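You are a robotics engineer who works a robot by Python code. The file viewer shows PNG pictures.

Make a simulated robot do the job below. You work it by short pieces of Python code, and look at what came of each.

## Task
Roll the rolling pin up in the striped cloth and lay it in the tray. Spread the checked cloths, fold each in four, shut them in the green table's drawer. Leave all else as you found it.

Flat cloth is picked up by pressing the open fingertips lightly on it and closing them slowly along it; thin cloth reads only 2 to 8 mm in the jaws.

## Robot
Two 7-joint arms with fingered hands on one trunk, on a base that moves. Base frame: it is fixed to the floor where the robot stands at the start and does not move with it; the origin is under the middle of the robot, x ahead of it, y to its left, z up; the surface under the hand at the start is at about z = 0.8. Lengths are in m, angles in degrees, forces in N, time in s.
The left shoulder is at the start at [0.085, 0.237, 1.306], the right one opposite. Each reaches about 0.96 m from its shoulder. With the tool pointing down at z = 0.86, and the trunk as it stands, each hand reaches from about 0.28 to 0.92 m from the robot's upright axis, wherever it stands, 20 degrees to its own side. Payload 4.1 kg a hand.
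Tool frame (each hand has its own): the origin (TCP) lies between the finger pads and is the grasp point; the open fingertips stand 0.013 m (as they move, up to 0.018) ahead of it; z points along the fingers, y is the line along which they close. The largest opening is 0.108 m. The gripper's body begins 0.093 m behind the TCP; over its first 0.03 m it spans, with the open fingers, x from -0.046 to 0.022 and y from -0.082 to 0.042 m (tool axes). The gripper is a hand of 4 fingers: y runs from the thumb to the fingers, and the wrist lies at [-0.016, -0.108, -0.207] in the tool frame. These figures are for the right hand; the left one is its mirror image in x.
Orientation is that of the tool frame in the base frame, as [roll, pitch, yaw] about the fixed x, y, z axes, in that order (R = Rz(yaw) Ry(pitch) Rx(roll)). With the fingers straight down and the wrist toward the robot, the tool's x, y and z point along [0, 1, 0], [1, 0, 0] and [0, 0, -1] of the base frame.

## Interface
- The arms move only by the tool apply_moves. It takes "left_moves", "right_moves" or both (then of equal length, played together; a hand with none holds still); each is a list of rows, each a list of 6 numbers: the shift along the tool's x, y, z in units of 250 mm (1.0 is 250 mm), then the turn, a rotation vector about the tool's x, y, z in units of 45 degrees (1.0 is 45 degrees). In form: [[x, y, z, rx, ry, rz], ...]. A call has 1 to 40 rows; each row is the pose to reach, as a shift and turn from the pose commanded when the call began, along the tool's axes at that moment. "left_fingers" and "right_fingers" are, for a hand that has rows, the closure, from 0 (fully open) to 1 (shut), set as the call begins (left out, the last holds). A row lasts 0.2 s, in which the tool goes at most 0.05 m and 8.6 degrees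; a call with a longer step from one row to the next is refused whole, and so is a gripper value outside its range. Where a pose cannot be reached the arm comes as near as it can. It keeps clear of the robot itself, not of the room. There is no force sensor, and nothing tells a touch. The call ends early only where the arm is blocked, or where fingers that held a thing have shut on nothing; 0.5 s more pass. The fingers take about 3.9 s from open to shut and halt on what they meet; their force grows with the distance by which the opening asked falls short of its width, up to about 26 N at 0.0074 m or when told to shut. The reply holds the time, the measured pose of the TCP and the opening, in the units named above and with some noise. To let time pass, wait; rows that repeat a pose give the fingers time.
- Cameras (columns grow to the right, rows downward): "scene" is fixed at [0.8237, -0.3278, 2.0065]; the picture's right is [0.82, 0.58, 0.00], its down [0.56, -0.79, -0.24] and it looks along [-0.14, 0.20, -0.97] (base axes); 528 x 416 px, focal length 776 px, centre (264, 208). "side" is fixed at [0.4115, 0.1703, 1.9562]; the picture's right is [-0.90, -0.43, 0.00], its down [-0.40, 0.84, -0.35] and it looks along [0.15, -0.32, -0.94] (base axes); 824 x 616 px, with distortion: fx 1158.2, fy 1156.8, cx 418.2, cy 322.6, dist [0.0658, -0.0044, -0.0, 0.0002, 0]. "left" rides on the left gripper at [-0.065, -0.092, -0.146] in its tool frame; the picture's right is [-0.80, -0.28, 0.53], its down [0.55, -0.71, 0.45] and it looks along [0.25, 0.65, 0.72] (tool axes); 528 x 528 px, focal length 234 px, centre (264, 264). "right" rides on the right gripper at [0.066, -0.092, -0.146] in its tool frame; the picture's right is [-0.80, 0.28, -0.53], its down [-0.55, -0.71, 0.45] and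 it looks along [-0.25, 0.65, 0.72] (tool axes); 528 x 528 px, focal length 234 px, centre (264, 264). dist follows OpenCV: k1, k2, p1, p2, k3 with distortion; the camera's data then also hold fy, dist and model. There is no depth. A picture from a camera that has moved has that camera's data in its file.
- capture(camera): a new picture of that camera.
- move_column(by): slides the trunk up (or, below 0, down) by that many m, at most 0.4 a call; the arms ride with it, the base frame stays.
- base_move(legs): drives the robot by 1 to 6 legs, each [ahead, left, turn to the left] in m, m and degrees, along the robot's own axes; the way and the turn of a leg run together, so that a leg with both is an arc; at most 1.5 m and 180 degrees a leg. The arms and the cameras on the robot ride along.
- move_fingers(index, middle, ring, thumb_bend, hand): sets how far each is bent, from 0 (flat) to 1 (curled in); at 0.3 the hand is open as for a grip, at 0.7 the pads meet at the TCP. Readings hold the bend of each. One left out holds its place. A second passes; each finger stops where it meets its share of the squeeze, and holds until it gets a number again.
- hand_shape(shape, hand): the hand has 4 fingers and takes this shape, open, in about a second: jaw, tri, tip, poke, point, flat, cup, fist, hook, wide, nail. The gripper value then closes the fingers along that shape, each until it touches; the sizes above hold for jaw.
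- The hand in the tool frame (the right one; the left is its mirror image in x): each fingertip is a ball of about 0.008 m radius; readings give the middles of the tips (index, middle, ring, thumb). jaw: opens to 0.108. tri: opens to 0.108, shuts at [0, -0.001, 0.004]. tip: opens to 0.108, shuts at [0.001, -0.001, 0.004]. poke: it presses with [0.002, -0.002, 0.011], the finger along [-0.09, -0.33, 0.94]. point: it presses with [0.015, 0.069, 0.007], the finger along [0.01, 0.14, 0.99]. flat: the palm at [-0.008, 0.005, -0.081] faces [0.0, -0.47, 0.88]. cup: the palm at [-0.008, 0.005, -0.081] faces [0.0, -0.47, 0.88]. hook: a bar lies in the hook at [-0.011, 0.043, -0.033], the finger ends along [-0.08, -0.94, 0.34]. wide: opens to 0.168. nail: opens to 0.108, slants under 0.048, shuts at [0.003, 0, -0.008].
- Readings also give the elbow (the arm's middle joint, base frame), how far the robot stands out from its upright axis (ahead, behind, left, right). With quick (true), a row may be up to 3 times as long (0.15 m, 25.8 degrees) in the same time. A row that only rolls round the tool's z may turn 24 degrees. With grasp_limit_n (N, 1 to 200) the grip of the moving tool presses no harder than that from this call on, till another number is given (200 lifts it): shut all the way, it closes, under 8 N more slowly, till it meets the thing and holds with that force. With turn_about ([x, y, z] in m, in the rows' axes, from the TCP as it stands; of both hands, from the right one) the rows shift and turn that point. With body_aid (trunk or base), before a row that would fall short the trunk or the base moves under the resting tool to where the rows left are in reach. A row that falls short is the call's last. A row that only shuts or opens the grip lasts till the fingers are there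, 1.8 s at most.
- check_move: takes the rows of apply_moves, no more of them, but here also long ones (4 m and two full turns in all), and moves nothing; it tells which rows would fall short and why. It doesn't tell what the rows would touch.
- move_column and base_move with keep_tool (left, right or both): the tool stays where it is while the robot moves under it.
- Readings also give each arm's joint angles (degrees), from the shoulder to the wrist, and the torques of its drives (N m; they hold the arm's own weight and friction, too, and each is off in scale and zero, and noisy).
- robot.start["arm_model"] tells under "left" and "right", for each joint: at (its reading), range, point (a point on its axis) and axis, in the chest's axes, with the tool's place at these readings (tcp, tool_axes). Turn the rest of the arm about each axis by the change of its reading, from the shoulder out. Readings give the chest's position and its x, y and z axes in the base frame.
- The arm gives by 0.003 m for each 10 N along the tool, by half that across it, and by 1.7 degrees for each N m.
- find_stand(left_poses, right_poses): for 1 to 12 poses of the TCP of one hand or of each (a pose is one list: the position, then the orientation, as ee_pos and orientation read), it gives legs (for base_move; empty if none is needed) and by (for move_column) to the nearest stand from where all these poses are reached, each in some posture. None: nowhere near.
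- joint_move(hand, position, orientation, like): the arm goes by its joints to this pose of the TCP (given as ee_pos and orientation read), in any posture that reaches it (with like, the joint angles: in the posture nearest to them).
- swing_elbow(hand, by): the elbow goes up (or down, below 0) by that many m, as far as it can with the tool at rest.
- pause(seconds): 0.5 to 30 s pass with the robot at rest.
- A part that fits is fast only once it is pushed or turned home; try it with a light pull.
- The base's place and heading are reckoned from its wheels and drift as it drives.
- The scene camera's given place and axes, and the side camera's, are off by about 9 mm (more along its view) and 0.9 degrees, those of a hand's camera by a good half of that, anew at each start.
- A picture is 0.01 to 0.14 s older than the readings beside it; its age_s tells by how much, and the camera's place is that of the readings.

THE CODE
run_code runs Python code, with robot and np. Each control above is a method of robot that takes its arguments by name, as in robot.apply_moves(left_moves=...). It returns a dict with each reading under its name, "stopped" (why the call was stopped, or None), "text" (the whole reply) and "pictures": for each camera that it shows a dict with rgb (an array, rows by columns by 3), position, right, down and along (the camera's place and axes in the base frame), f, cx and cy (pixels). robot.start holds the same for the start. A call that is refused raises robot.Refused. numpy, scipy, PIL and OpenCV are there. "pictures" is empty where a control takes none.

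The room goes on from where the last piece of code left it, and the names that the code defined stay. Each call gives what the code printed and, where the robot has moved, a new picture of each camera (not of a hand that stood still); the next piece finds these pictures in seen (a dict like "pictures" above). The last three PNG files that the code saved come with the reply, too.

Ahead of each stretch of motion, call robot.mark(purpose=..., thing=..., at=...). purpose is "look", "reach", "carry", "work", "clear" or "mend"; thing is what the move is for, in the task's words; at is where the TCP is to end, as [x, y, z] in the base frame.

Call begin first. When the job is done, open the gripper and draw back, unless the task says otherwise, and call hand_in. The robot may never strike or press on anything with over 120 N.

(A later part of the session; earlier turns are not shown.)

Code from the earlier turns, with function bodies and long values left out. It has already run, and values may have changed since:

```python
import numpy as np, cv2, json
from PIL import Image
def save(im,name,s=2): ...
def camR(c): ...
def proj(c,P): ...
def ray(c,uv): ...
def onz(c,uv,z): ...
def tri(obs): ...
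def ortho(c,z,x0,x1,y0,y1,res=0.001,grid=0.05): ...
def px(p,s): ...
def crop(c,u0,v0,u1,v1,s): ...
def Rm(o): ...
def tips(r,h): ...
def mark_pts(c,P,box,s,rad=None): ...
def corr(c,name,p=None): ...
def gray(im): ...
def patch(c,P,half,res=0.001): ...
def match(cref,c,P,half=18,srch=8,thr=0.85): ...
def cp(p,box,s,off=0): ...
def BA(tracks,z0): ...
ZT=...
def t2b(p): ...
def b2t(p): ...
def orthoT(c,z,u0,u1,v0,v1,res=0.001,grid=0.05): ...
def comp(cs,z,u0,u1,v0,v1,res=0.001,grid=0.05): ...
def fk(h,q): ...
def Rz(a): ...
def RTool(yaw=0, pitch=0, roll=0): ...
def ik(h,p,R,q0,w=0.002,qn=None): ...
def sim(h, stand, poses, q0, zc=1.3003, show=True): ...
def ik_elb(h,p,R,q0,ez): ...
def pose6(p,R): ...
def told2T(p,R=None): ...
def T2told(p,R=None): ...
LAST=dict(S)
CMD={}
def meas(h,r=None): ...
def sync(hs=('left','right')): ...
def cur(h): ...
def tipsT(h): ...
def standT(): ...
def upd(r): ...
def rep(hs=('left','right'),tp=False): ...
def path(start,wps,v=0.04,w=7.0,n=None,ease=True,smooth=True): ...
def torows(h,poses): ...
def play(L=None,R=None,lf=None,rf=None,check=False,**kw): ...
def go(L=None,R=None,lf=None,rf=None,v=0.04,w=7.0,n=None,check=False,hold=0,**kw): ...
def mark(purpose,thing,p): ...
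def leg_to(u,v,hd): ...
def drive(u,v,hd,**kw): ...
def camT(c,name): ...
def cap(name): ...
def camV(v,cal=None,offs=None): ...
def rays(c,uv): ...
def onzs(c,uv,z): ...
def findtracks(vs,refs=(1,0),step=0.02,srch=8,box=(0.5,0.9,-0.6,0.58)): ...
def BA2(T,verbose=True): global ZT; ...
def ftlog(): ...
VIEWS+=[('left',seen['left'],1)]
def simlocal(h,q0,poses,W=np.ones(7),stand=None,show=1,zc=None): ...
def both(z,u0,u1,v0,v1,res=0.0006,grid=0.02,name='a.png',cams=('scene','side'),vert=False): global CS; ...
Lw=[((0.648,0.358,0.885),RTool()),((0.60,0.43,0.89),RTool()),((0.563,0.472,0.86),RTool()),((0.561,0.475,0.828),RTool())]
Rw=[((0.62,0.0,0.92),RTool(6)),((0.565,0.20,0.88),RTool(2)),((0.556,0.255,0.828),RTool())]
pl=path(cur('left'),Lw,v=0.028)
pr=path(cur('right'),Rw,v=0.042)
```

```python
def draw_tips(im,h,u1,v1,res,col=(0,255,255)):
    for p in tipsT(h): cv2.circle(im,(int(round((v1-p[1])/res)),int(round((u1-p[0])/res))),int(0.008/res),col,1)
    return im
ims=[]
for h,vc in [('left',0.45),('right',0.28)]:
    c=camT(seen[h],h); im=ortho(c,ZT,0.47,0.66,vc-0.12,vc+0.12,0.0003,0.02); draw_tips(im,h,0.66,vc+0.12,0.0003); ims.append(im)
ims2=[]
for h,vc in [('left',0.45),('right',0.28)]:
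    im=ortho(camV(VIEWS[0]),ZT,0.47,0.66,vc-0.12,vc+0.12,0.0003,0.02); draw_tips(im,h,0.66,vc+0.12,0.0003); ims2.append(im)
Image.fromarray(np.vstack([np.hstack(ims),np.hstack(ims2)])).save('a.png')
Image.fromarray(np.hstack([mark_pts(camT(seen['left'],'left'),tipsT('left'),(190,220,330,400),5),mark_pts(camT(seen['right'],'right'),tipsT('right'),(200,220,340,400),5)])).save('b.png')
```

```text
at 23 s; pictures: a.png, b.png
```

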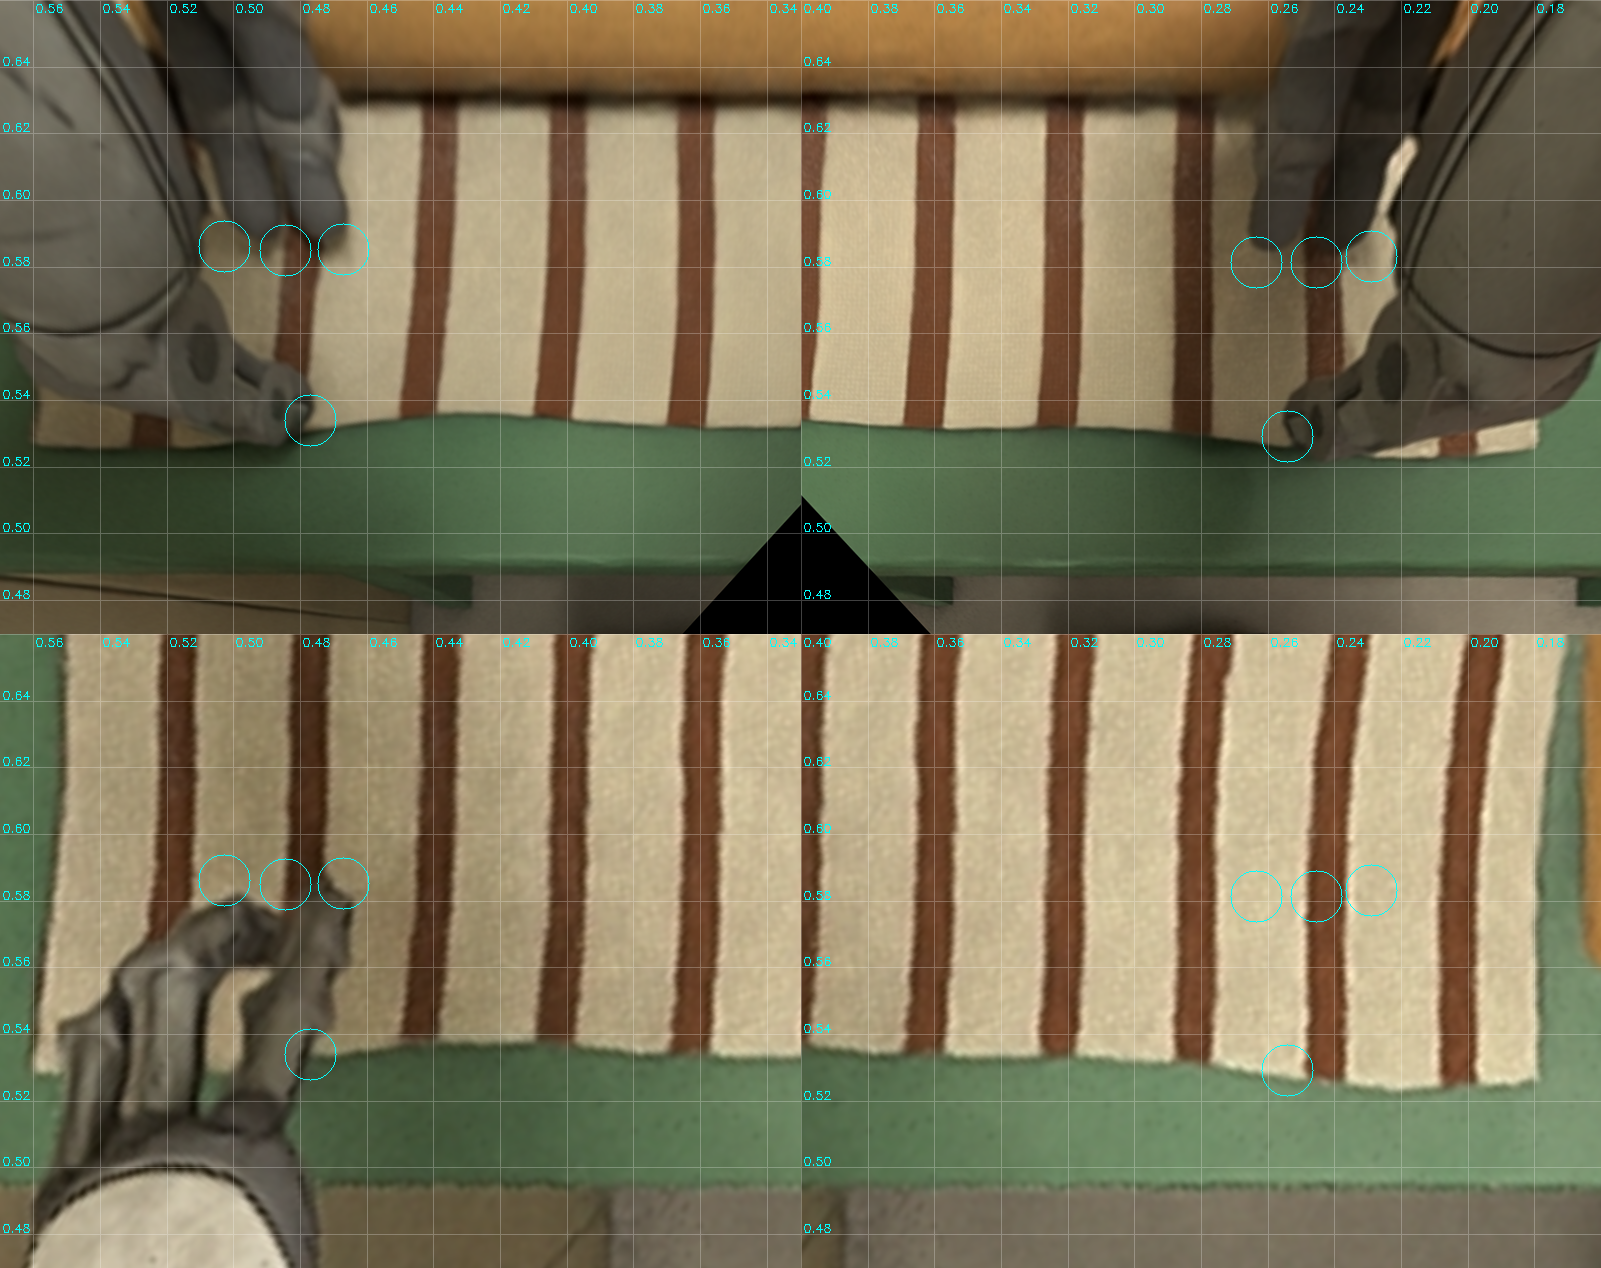

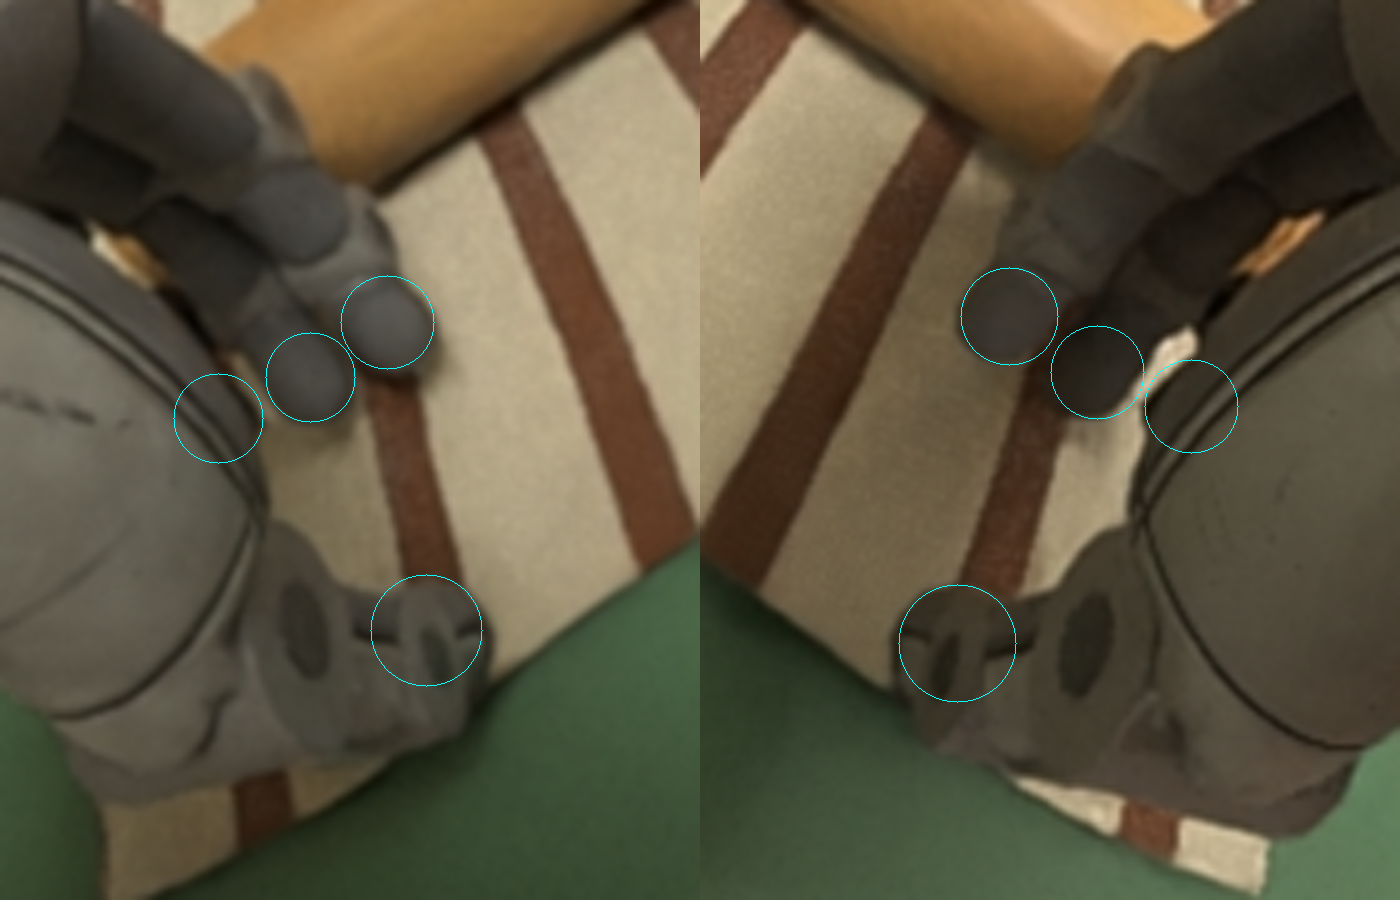

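```python
def contact():
    return {h:(meas(h)[0][2]-CMD[h][0][2])*1000 for h in('left','right')}
go(L=[((0.563,0.475,0.8165),RTool())],R=[((0.558,0.255,0.8165),RTool())],v=0.006); rep(tp=True)
if max(contact().values())<0.5:
    go(L=[((0.563,0.475,0.8135),RTool())],R=[((0.558,0.255,0.8135),RTool())],v=0.006); rep(tp=True)
```

```text
t 24.7 stand [0.195 0.101 8.032] chest z 1.3005
left p [0.562  0.4759 0.8161] err mm [-1.   0.9 -0.4] deg [-0.2  0.1  0.1] gap 0.0354 bend [0.56, 0.57, 0.56, 0.57] elb [0.122 0.469 0.951]
   q [-16.9, 22.1, -9.8, 128.3, 13.6, -70.1, 9.5] tq [3.0, 5.19, 3.77, 8.27, -1.15, 0.93, 0.09]
   tips [[-0.0084, 0.0256, 0.0038], [0.0089, 0.0255, 0.0046], [0.0272, 0.0266, 0.0014], [0.0016, -0.0257, 0.0025]] z [0.8123 0.8114 0.8146 0.8136]
right p [0.5581 0.2551 0.8161] err mm [ 0.1  0.1 -0.4] deg [ 0.   0.  -0.1] gap 0.0361 bend [0.56, 0.57, 0.56, 0.57] elb [ 0.383 -0.077  0.929]
   q [13.2, -0.7, -73.7, 101.5, -25.3, -101.0, 79.8] tq [5.51, -7.04, 2.09, 6.33, -2.09, 0.17, -0.12]
   tips [[0.008, 0.0253, 0.0045], [-0.0101, 0.0254, 0.0039], [-0.0266, 0.027, -0.0004], [-0.0014, -0.027, 0.0031]] z [0.8116 0.8122 0.8165 0.813 ]
t 25.2 stand [0.195 0.101 8.032] chest z 1.3005
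left p [0.5621 0.4756 0.814 ] err mm [-0.9  0.6  0.5] deg [-0.1 -0.   0.1] gap 0.0357 bend [0.56, 0.57, 0.56, 0.57] elb [0.122 0.469 0.951]
   q [-16.9, 22.0, -9.9, 128.0, 13.5, -69.7, 9.4] tq [3.17, 5.23, 2.71, 7.53, -0.92, 0.7, 0.15]
   tips [[-0.0084, 0.0256, 0.0038], [0.0093, 0.0247, 0.0038], [0.0272, 0.0266, 0.0014], [0.0021, -0.0272, 0.0024]] z [0.8102 0.8102 0.8126 0.8116]
right p [0.5582 0.2551 0.814 ] err mm [0.2 0.1 0.5] deg [ 0.1 -0.  -0.1] gap 0.0361 bend [0.56, 0.57, 0.56, 0.57] elb [ 0.382 -0.077  0.929]
   q [13.1, -0.6, -73.7, 101.2, -25.4, -100.6, 79.9] tq [4.5, -6.86, 1.93, 5.74, -1.84, 0.16, -0.11]
   tips [[0.008, 0.0253, 0.0045], [-0.0101, 0.0254, 0.0039], [-0.0266, 0.027, -0.0004], [-0.0014, -0.027, 0.0031]] z [0.8095 0.8101 0.8144 0.8109]
at 25 s; pictures: scene, right, left, side
```

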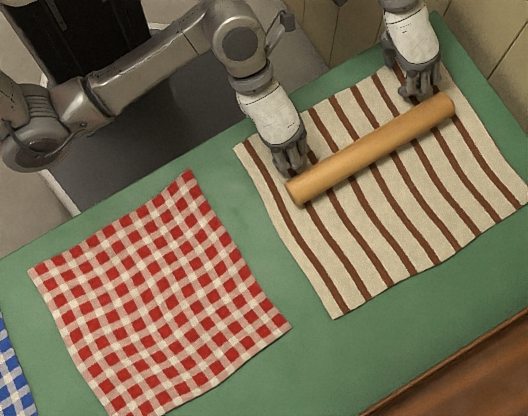

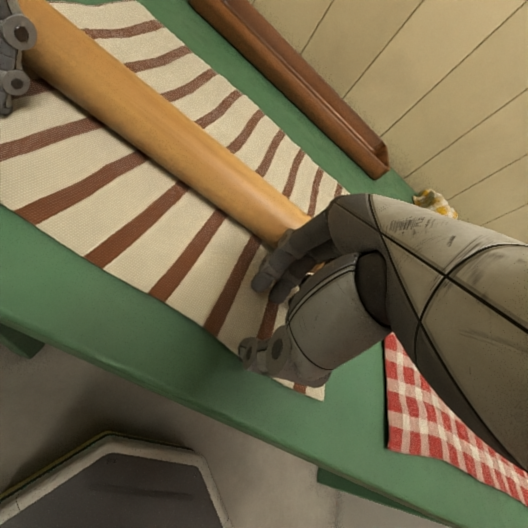

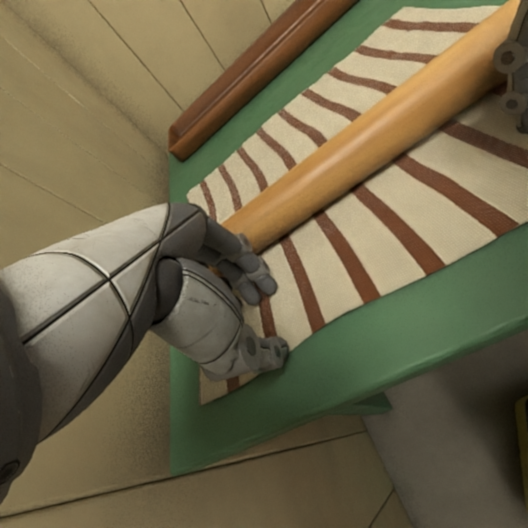

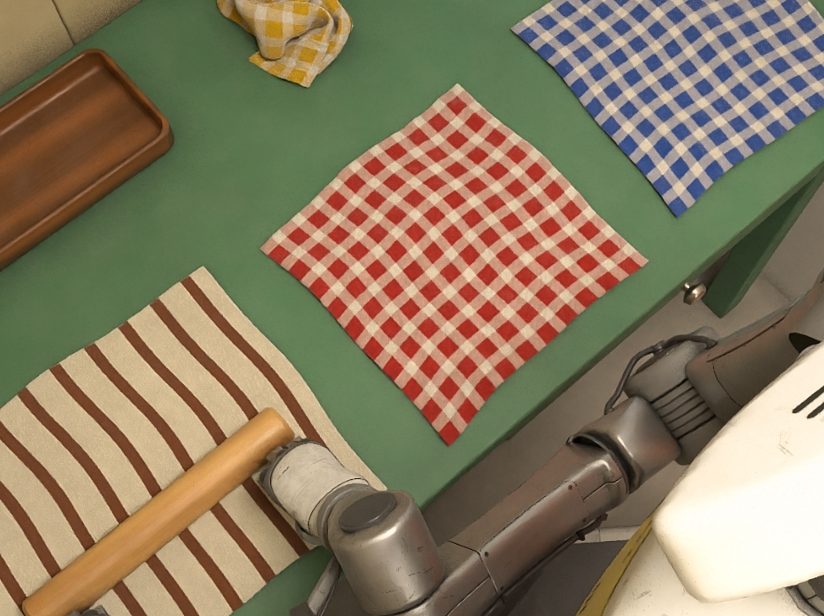

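```python
mark('work','striped cloth',(0.577,0.475,0.813))
def pinch_rows(h,shift,n=7,hold=3,dz=-0.0007):
    p,R=cur(h); y=R[:,1].copy(); y[2]=0; y/=np.linalg.norm(y)
    return [(p+y*shift*min(1,(i+1)/n)+np.array([0,0,dz]),R) for i in range(n+hold)]
play(L=pinch_rows('left',0.014),R=pinch_rows('right',0.014),lf=1,rf=1); rep(tp=True); ftlog()
def handcrops(name='a.png',box=(150,170,380,440),s=3.4,fresh=True):
    ims=[crop(cap(h) if fresh else seen[h],*box,s) for h in('left','right')]
    Image.fromarray(np.hstack(ims)).save(name)
handcrops()
```

```text
t 27.6 stand [0.195 0.101 8.032] chest z 1.3004
left p [0.576  0.4756 0.8138] err mm [-1.   0.6  1. ] deg [-0.1  0.1  0.1] gap 0.0 bend [0.71, 0.71, 0.71, 0.72] elb [0.137 0.471 0.947]
   q [-14.7, 21.8, -10.1, 126.4, 13.5, -70.3, 9.8] tq [2.62, 4.66, 1.84, 6.47, -0.67, 0.39, 0.18]
   tips [[-0.0089, 0.0005, 0.0035], [0.0111, 0.0008, 0.0042], [0.0269, 0.0013, 0.0011], [-0.001, -0.007, 0.0027]] z [0.8103 0.8096 0.8127 0.8111]
right p [0.5715 0.2554 0.8142] err mm [-0.5  0.4  1.4] deg [ 0.1  0.1 -0.1] gap 0.0 bend [0.71, 0.71, 0.72, 0.7] elb [ 0.389 -0.076  0.93 ]
   q [14.1, -0.6, -72.2, 100.4, -24.3, -99.7, 79.2] tq [4.63, -5.62, 2.54, 4.85, -1.32, 0.07, -0.1]
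   tips [[0.0088, -0.0026, 0.0036], [-0.013, 0.0014, 0.0043], [-0.0264, 0.0003, -0.0006], [0.0004, -0.0079, 0.0039]] z [0.8106 0.8099 0.8148 0.8103]
at 28 s; pictures: scene, right, left, side, a.png
```

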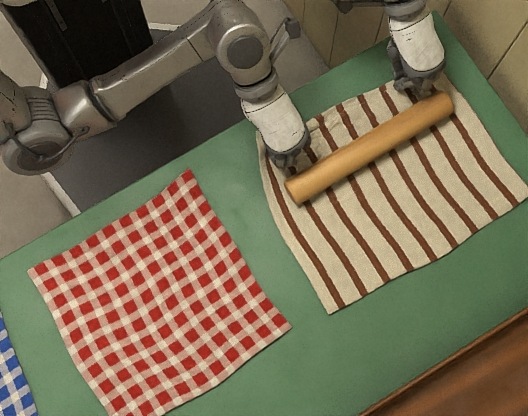

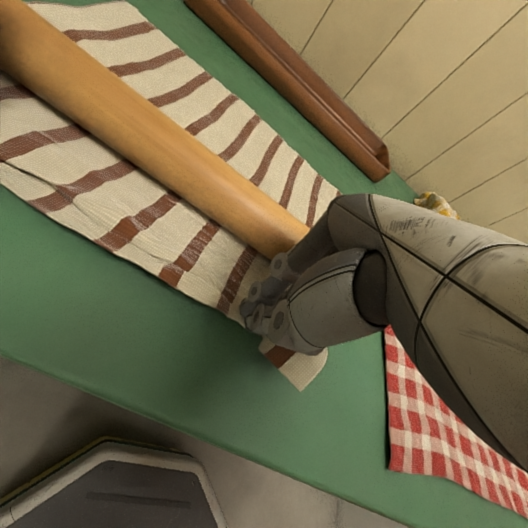

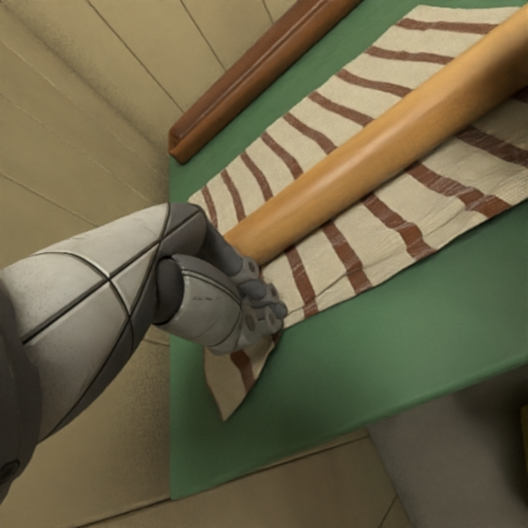

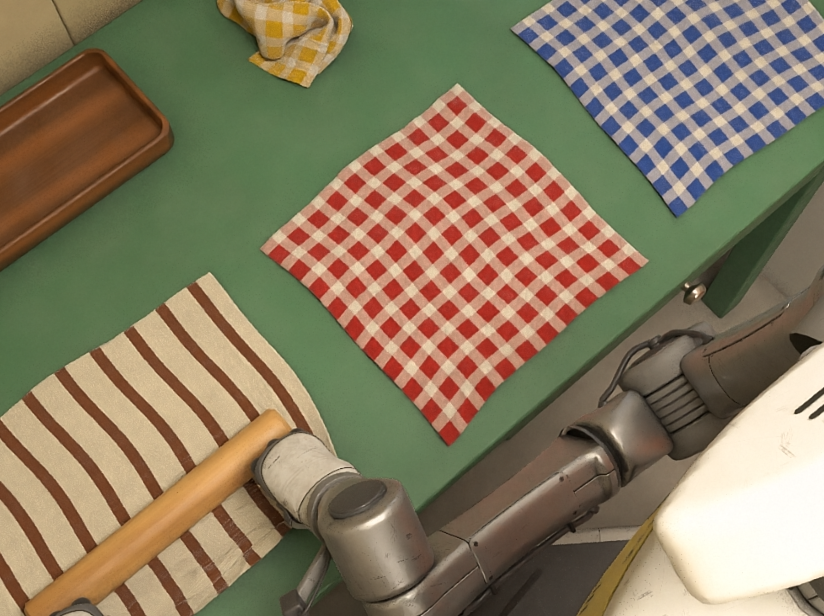

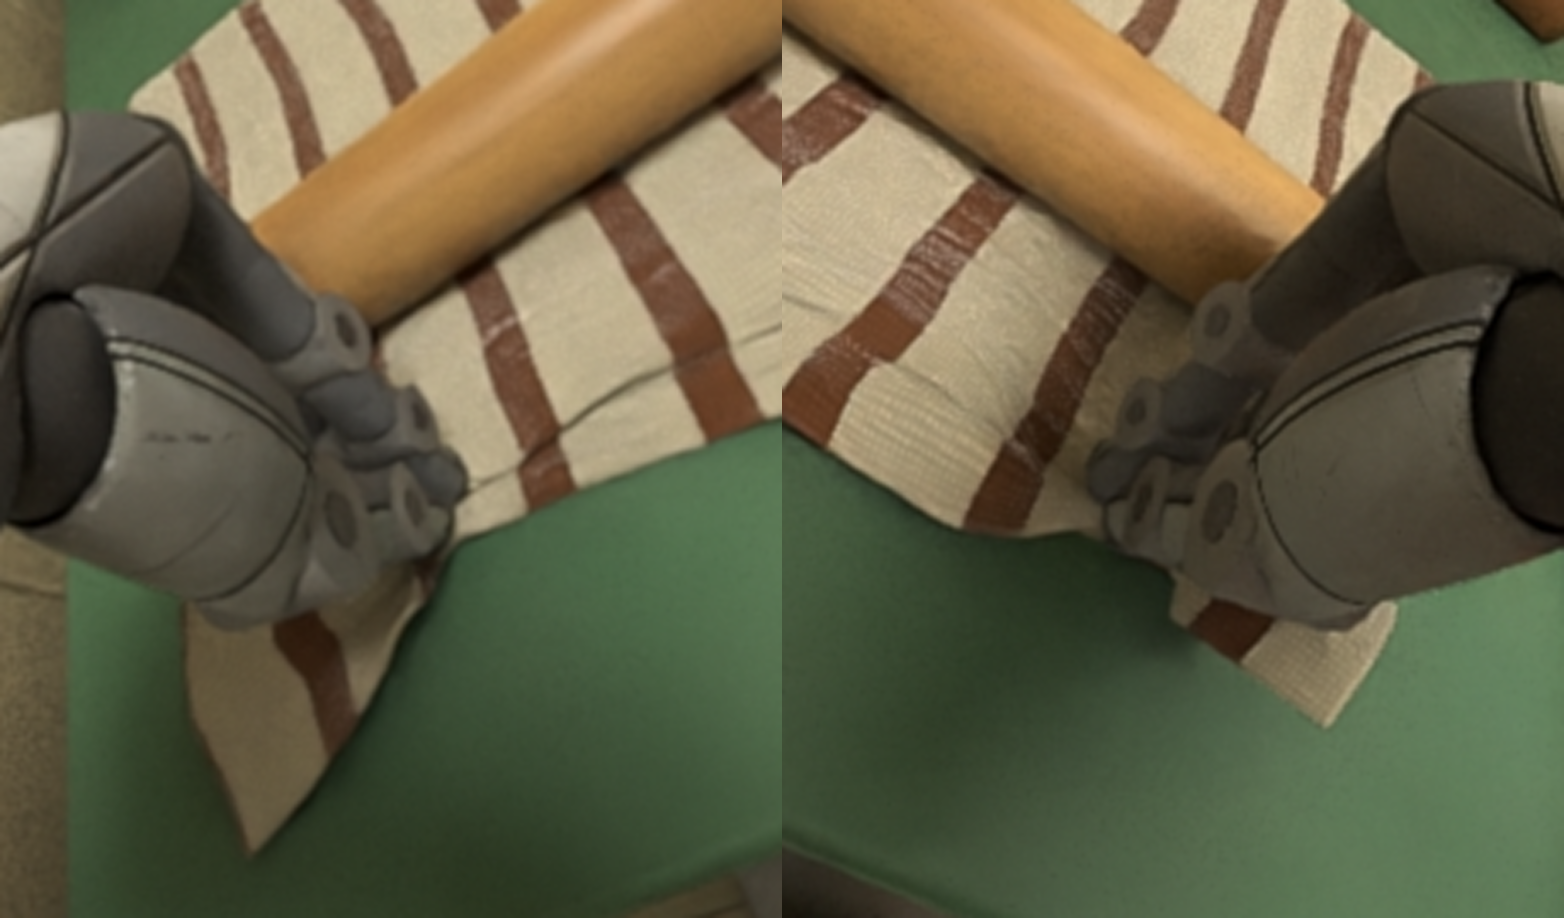

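```python
mark('work','striped cloth',(0.68,0.475,0.865))
go(L=[((0.580,0.475,0.835),RTool()),((0.597,0.475,0.862),RTool())],R=[((0.575,0.255,0.835),RTool()),((0.593,0.255,0.862),RTool())],v=0.012); rep(tp=True)
handcrops()
```

```text
t 29.8 stand [0.195 0.101 8.032] chest z 1.3004
left p [0.5958 0.4755 0.8615] err mm [-1.2  0.5 -0.5] deg [-0.2  0.1  0.1] gap 0.0 bend [0.7, 0.72, 0.71, 0.72] elb [0.17  0.488 0.947]
   q [-9.8, 23.6, -9.2, 130.9, 15.7, -78.8, 12.6] tq [6.15, 6.16, 3.21, 8.05, -1.06, 0.99, 0.06]
   tips [[-0.0097, 0.0009, 0.005], [0.011, 0.0007, 0.0024], [0.0269, 0.0013, 0.0011], [-0.002, -0.005, 0.0033]] z [0.8565 0.8591 0.8603 0.8582]
right p [0.5933 0.2553 0.8612] err mm [ 0.3  0.3 -0.8] deg [ 0.   0.1 -0.1] gap 0.0 bend [0.7, 0.72, 0.72, 0.7] elb [ 0.418 -0.066  0.94 ]
   q [18.9, -1.2, -69.7, 105.2, -20.7, -105.9, 76.4] tq [6.78, -6.95, 2.38, 5.95, -2.15, 0.3, -0.1]
   tips [[0.0103, 0.0019, 0.0037], [-0.0132, -0.0009, 0.0046], [-0.0274, -0.0015, 0.0003], [0.0018, -0.0043, 0.0024]] z [0.8575 0.8566 0.8609 0.8588]
at 30 s; pictures: scene, right, left, side, a.png
```

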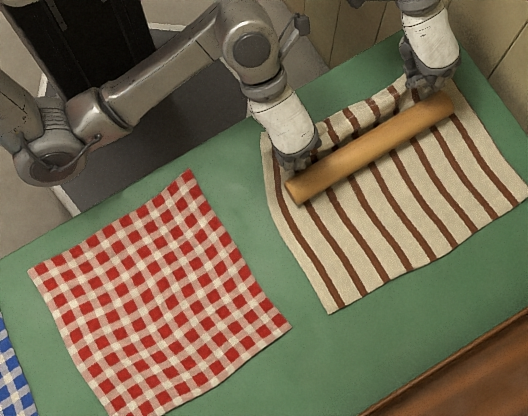

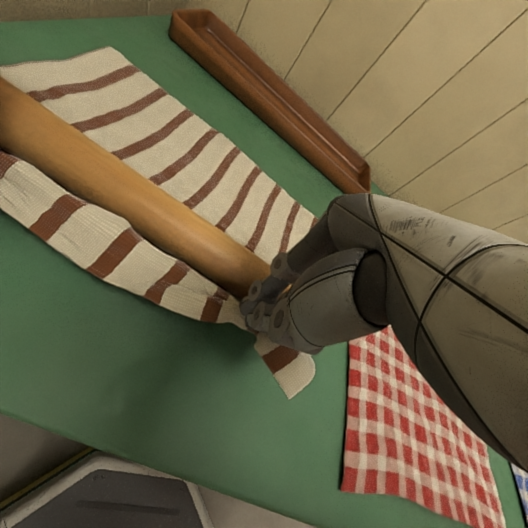

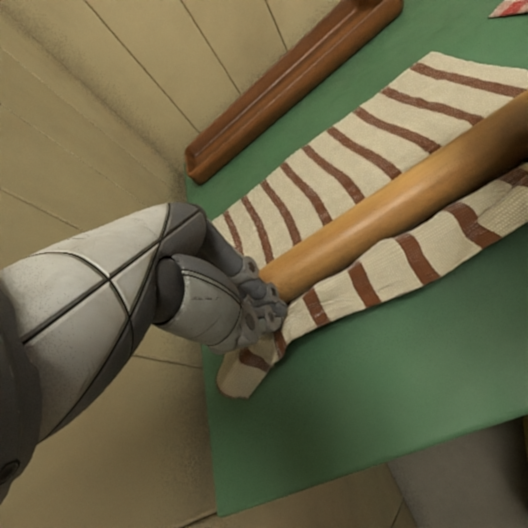

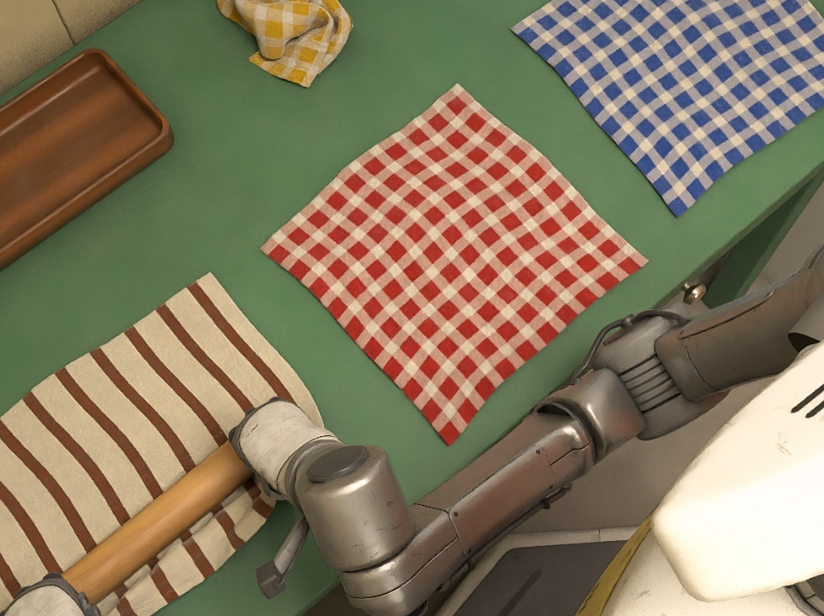

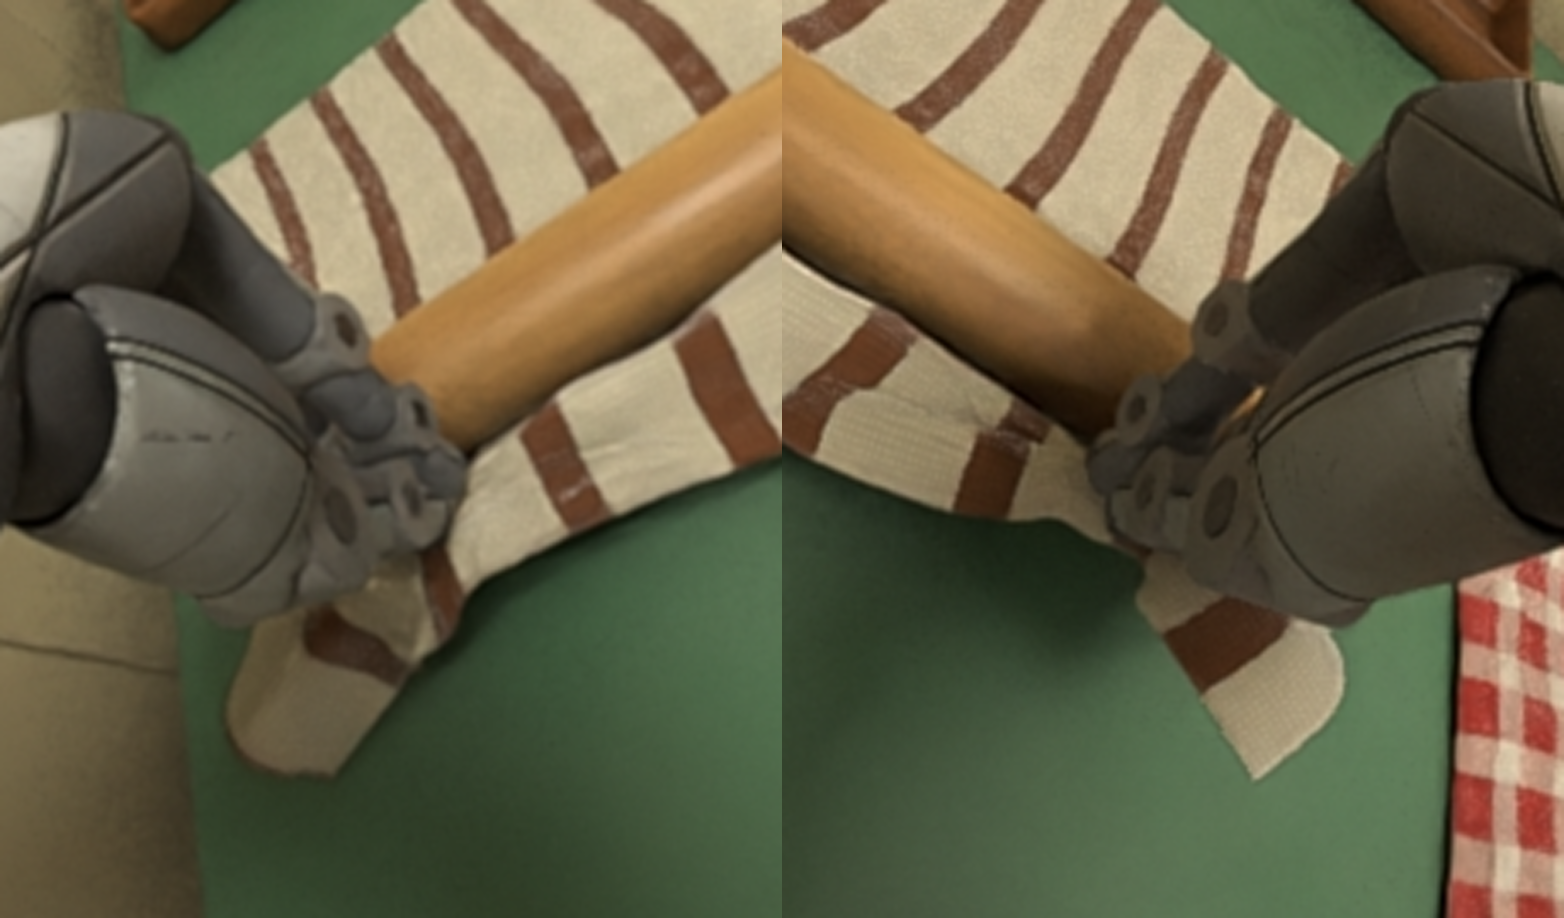

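```python
def flap(v): return [((0.63,v,0.872),RTool(0,-4)),((0.675,v,0.871),RTool(0,-11)),((0.706,v,0.858),RTool(0,-18))]
r=go(L=flap(0.475),R=flap(0.255),v=0.014,check=True)
if 'every row is in reach' in r['text']:
    go(L=flap(0.475),R=flap(0.255),v=0.014); rep(tp=True)
    handcrops(); both(0.825,0.5,0.9,0.14,0.6,name='b.png')
```

```text
every row is in reach
left fingertips at the last pose, as now bent (base frame): [[0.839, 0.15, 0.853], [0.846, 0.169, 0.855], [0.854, 0.183, 0.856], [0.836, 0.159, 0.856]]
right fingertips at the last pose, as now bent (base frame): [[0.761, -0.035, 0.853], [0.749, -0.055, 0.854], [0.744, -0.068, 0.858], [0.753, -0.04, 0.856]]
t 32.3 stand [0.195 0.101 8.032] chest z 1.3001
left p [0.7051 0.4754 0.8571] err mm [-0.9  0.4 -0.9] deg [ 0.  -0.2  0.1] gap 0.0 bend [0.7, 0.72, 0.71, 0.72] elb [0.344 0.507 0.969]
   q [15.6, 24.2, -13.1, 107.5, 24.1, -96.1, 16.1] tq [15.98, 6.98, 4.32, 7.9, -1.08, 0.56, 0.05]
   tips [[-0.0097, 0.0009, 0.005], [0.0105, -0.0012, 0.003], [0.0269, 0.0013, 0.0011], [-0.002, -0.005, 0.0033]] z [0.8521 0.8546 0.8557 0.8555]
right p [0.7064 0.2546 0.8574] err mm [ 0.4 -0.4 -0.6] deg [-0.2 -0.1  0. ] gap 0.0 bend [0.7, 0.72, 0.72, 0.7] elb [ 0.522 -0.054  0.993]
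   q [35.3, 1.2, -53.9, 92.4, 11.5, -102.8, 72.6] tq [11.4, -3.76, 4.56, 5.47, -1.87, 0.06, -0.09]
   tips [[0.0103, 0.0019, 0.0037], [-0.0132, -0.0009, 0.0046], [-0.0274, -0.0015, 0.0003], [0.0018, -0.0043, 0.0024]] z [0.8533 0.8533 0.8577 0.8564]
at 33 s; pictures: scene, right, left, side, a.png, b.png
```

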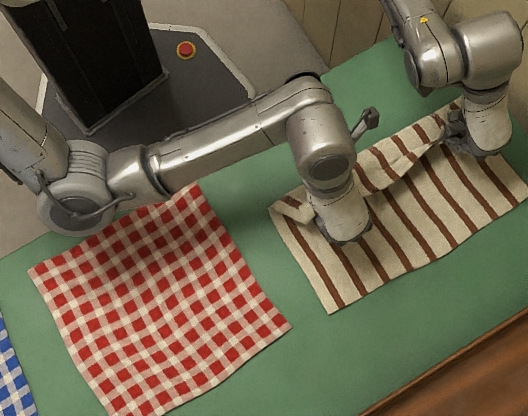

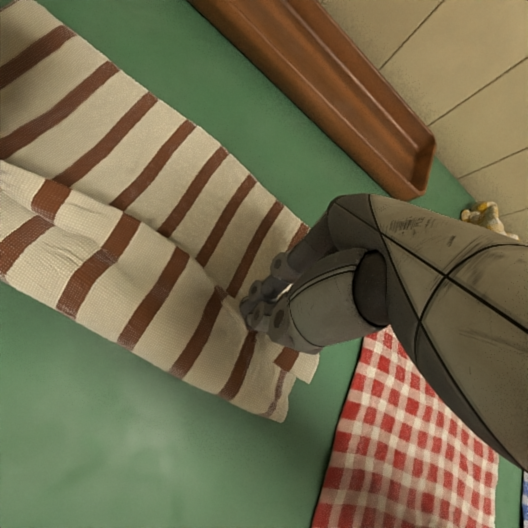

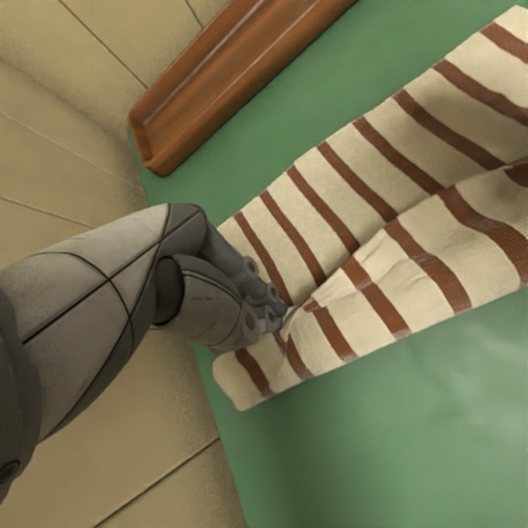

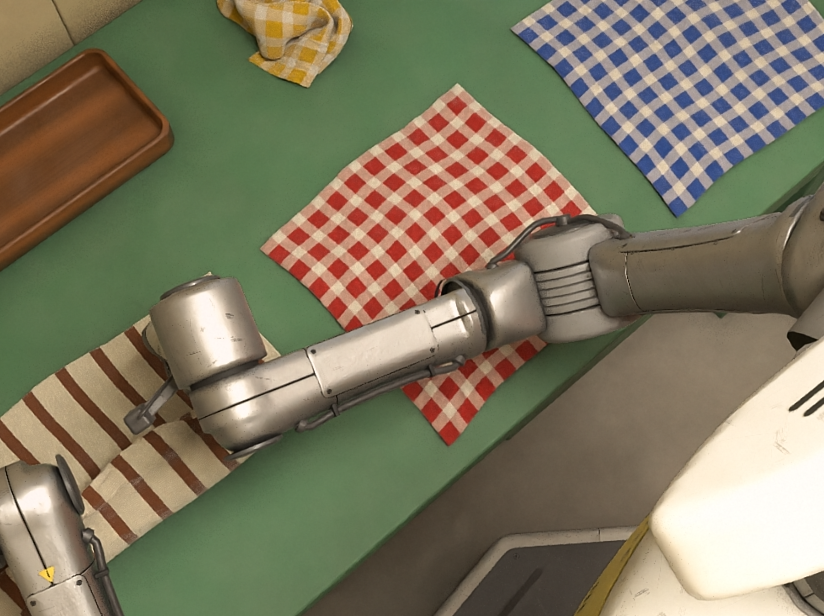

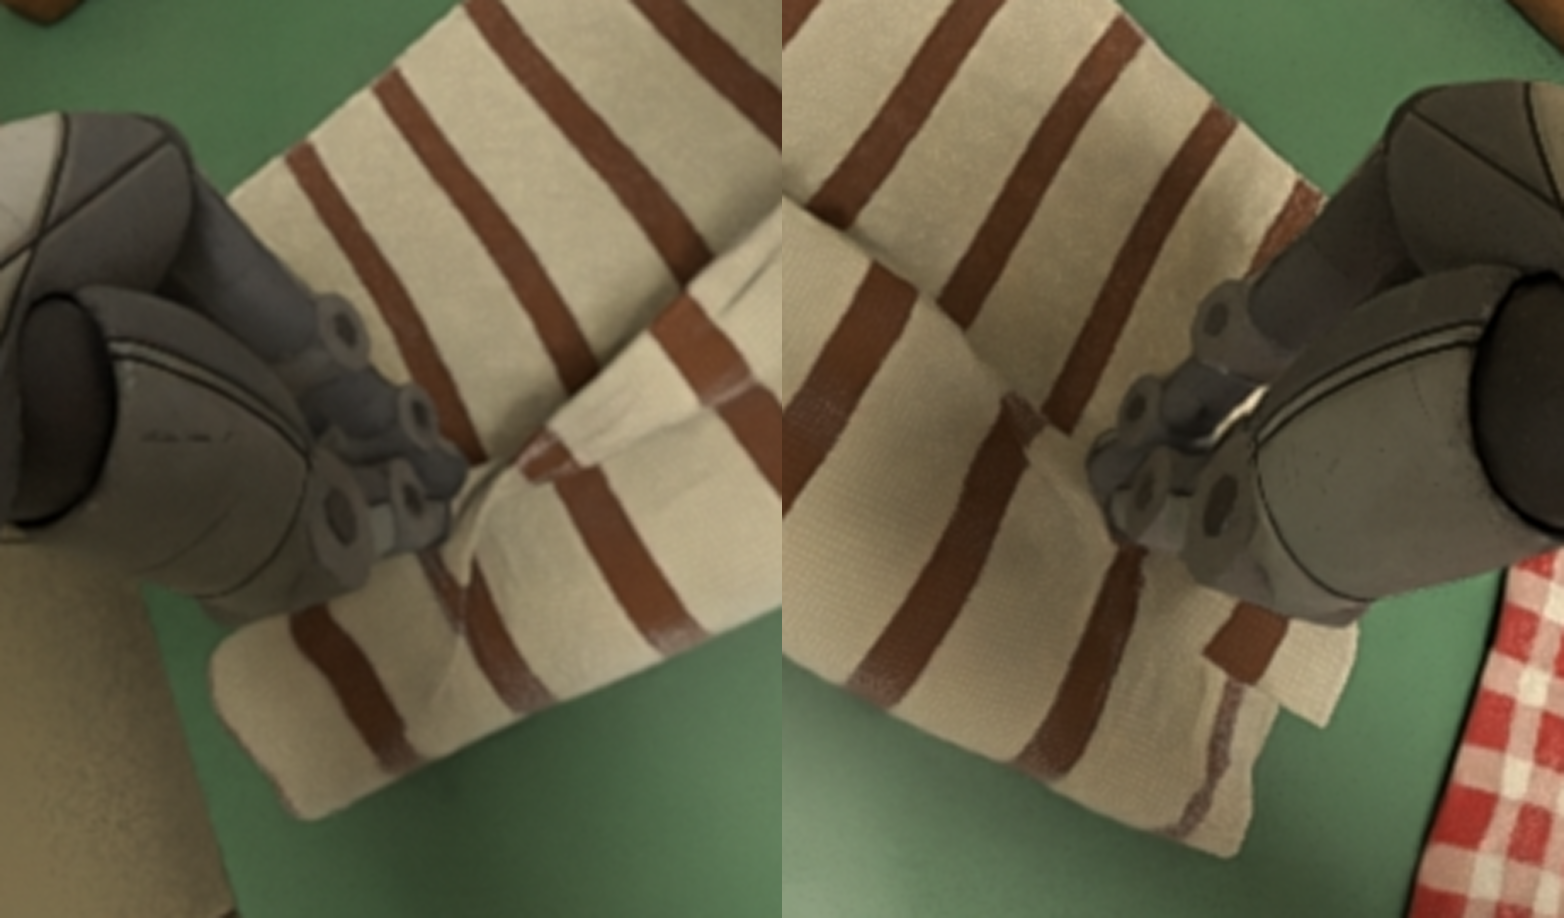

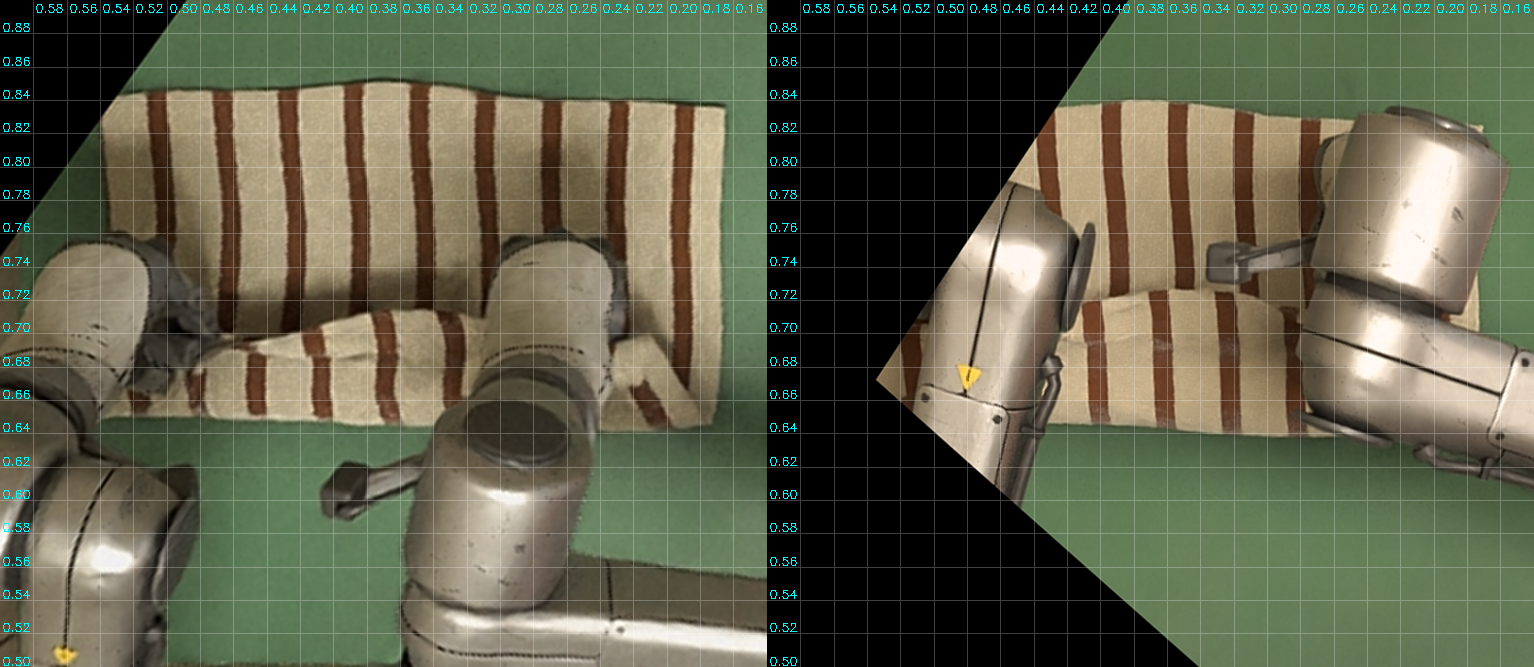

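```python
mark('clear','striped cloth',(0.715,0.475,0.91))
def rel(v): return [((0.706+0.003*(i+1),v,0.858+0.0008*(i+1)),RTool(0,-18)) for i in range(6)]
play(L=rel(0.475),R=rel(0.255),lf=0.65,rf=0.65); rep()
handcrops()
```

```text
t 34.6 stand [0.195 0.101 8.032] chest z 1.3
left p [0.7233 0.4756 0.8621] err mm [-0.7  0.6 -0.7] deg [ 0.  -0.3  0.1] gap 0.0375 bend [0.56, 0.56, 0.56, 0.57] elb [0.362 0.506 0.975]
   q [18.2, 24.0, -13.3, 104.8, 24.5, -95.8, 16.0] tq [17.17, 6.53, 4.4, 7.04, -1.17, 0.53, -0.01]
right p [0.724  0.2551 0.8624] err mm [ 0.   0.1 -0.4] deg [-0.2 -0.2  0. ] gap 0.0375 bend [0.56, 0.56, 0.56, 0.56] elb [ 0.568 -0.075  1.026]
   q [42.7, 6.9, -60.2, 92.4, 21.8, -99.6, 80.5] tq [12.58, -1.84, 6.47, 5.15, -1.82, 0.23, -0.1]
at 35 s; pictures: scene, right, left, side, a.png
```

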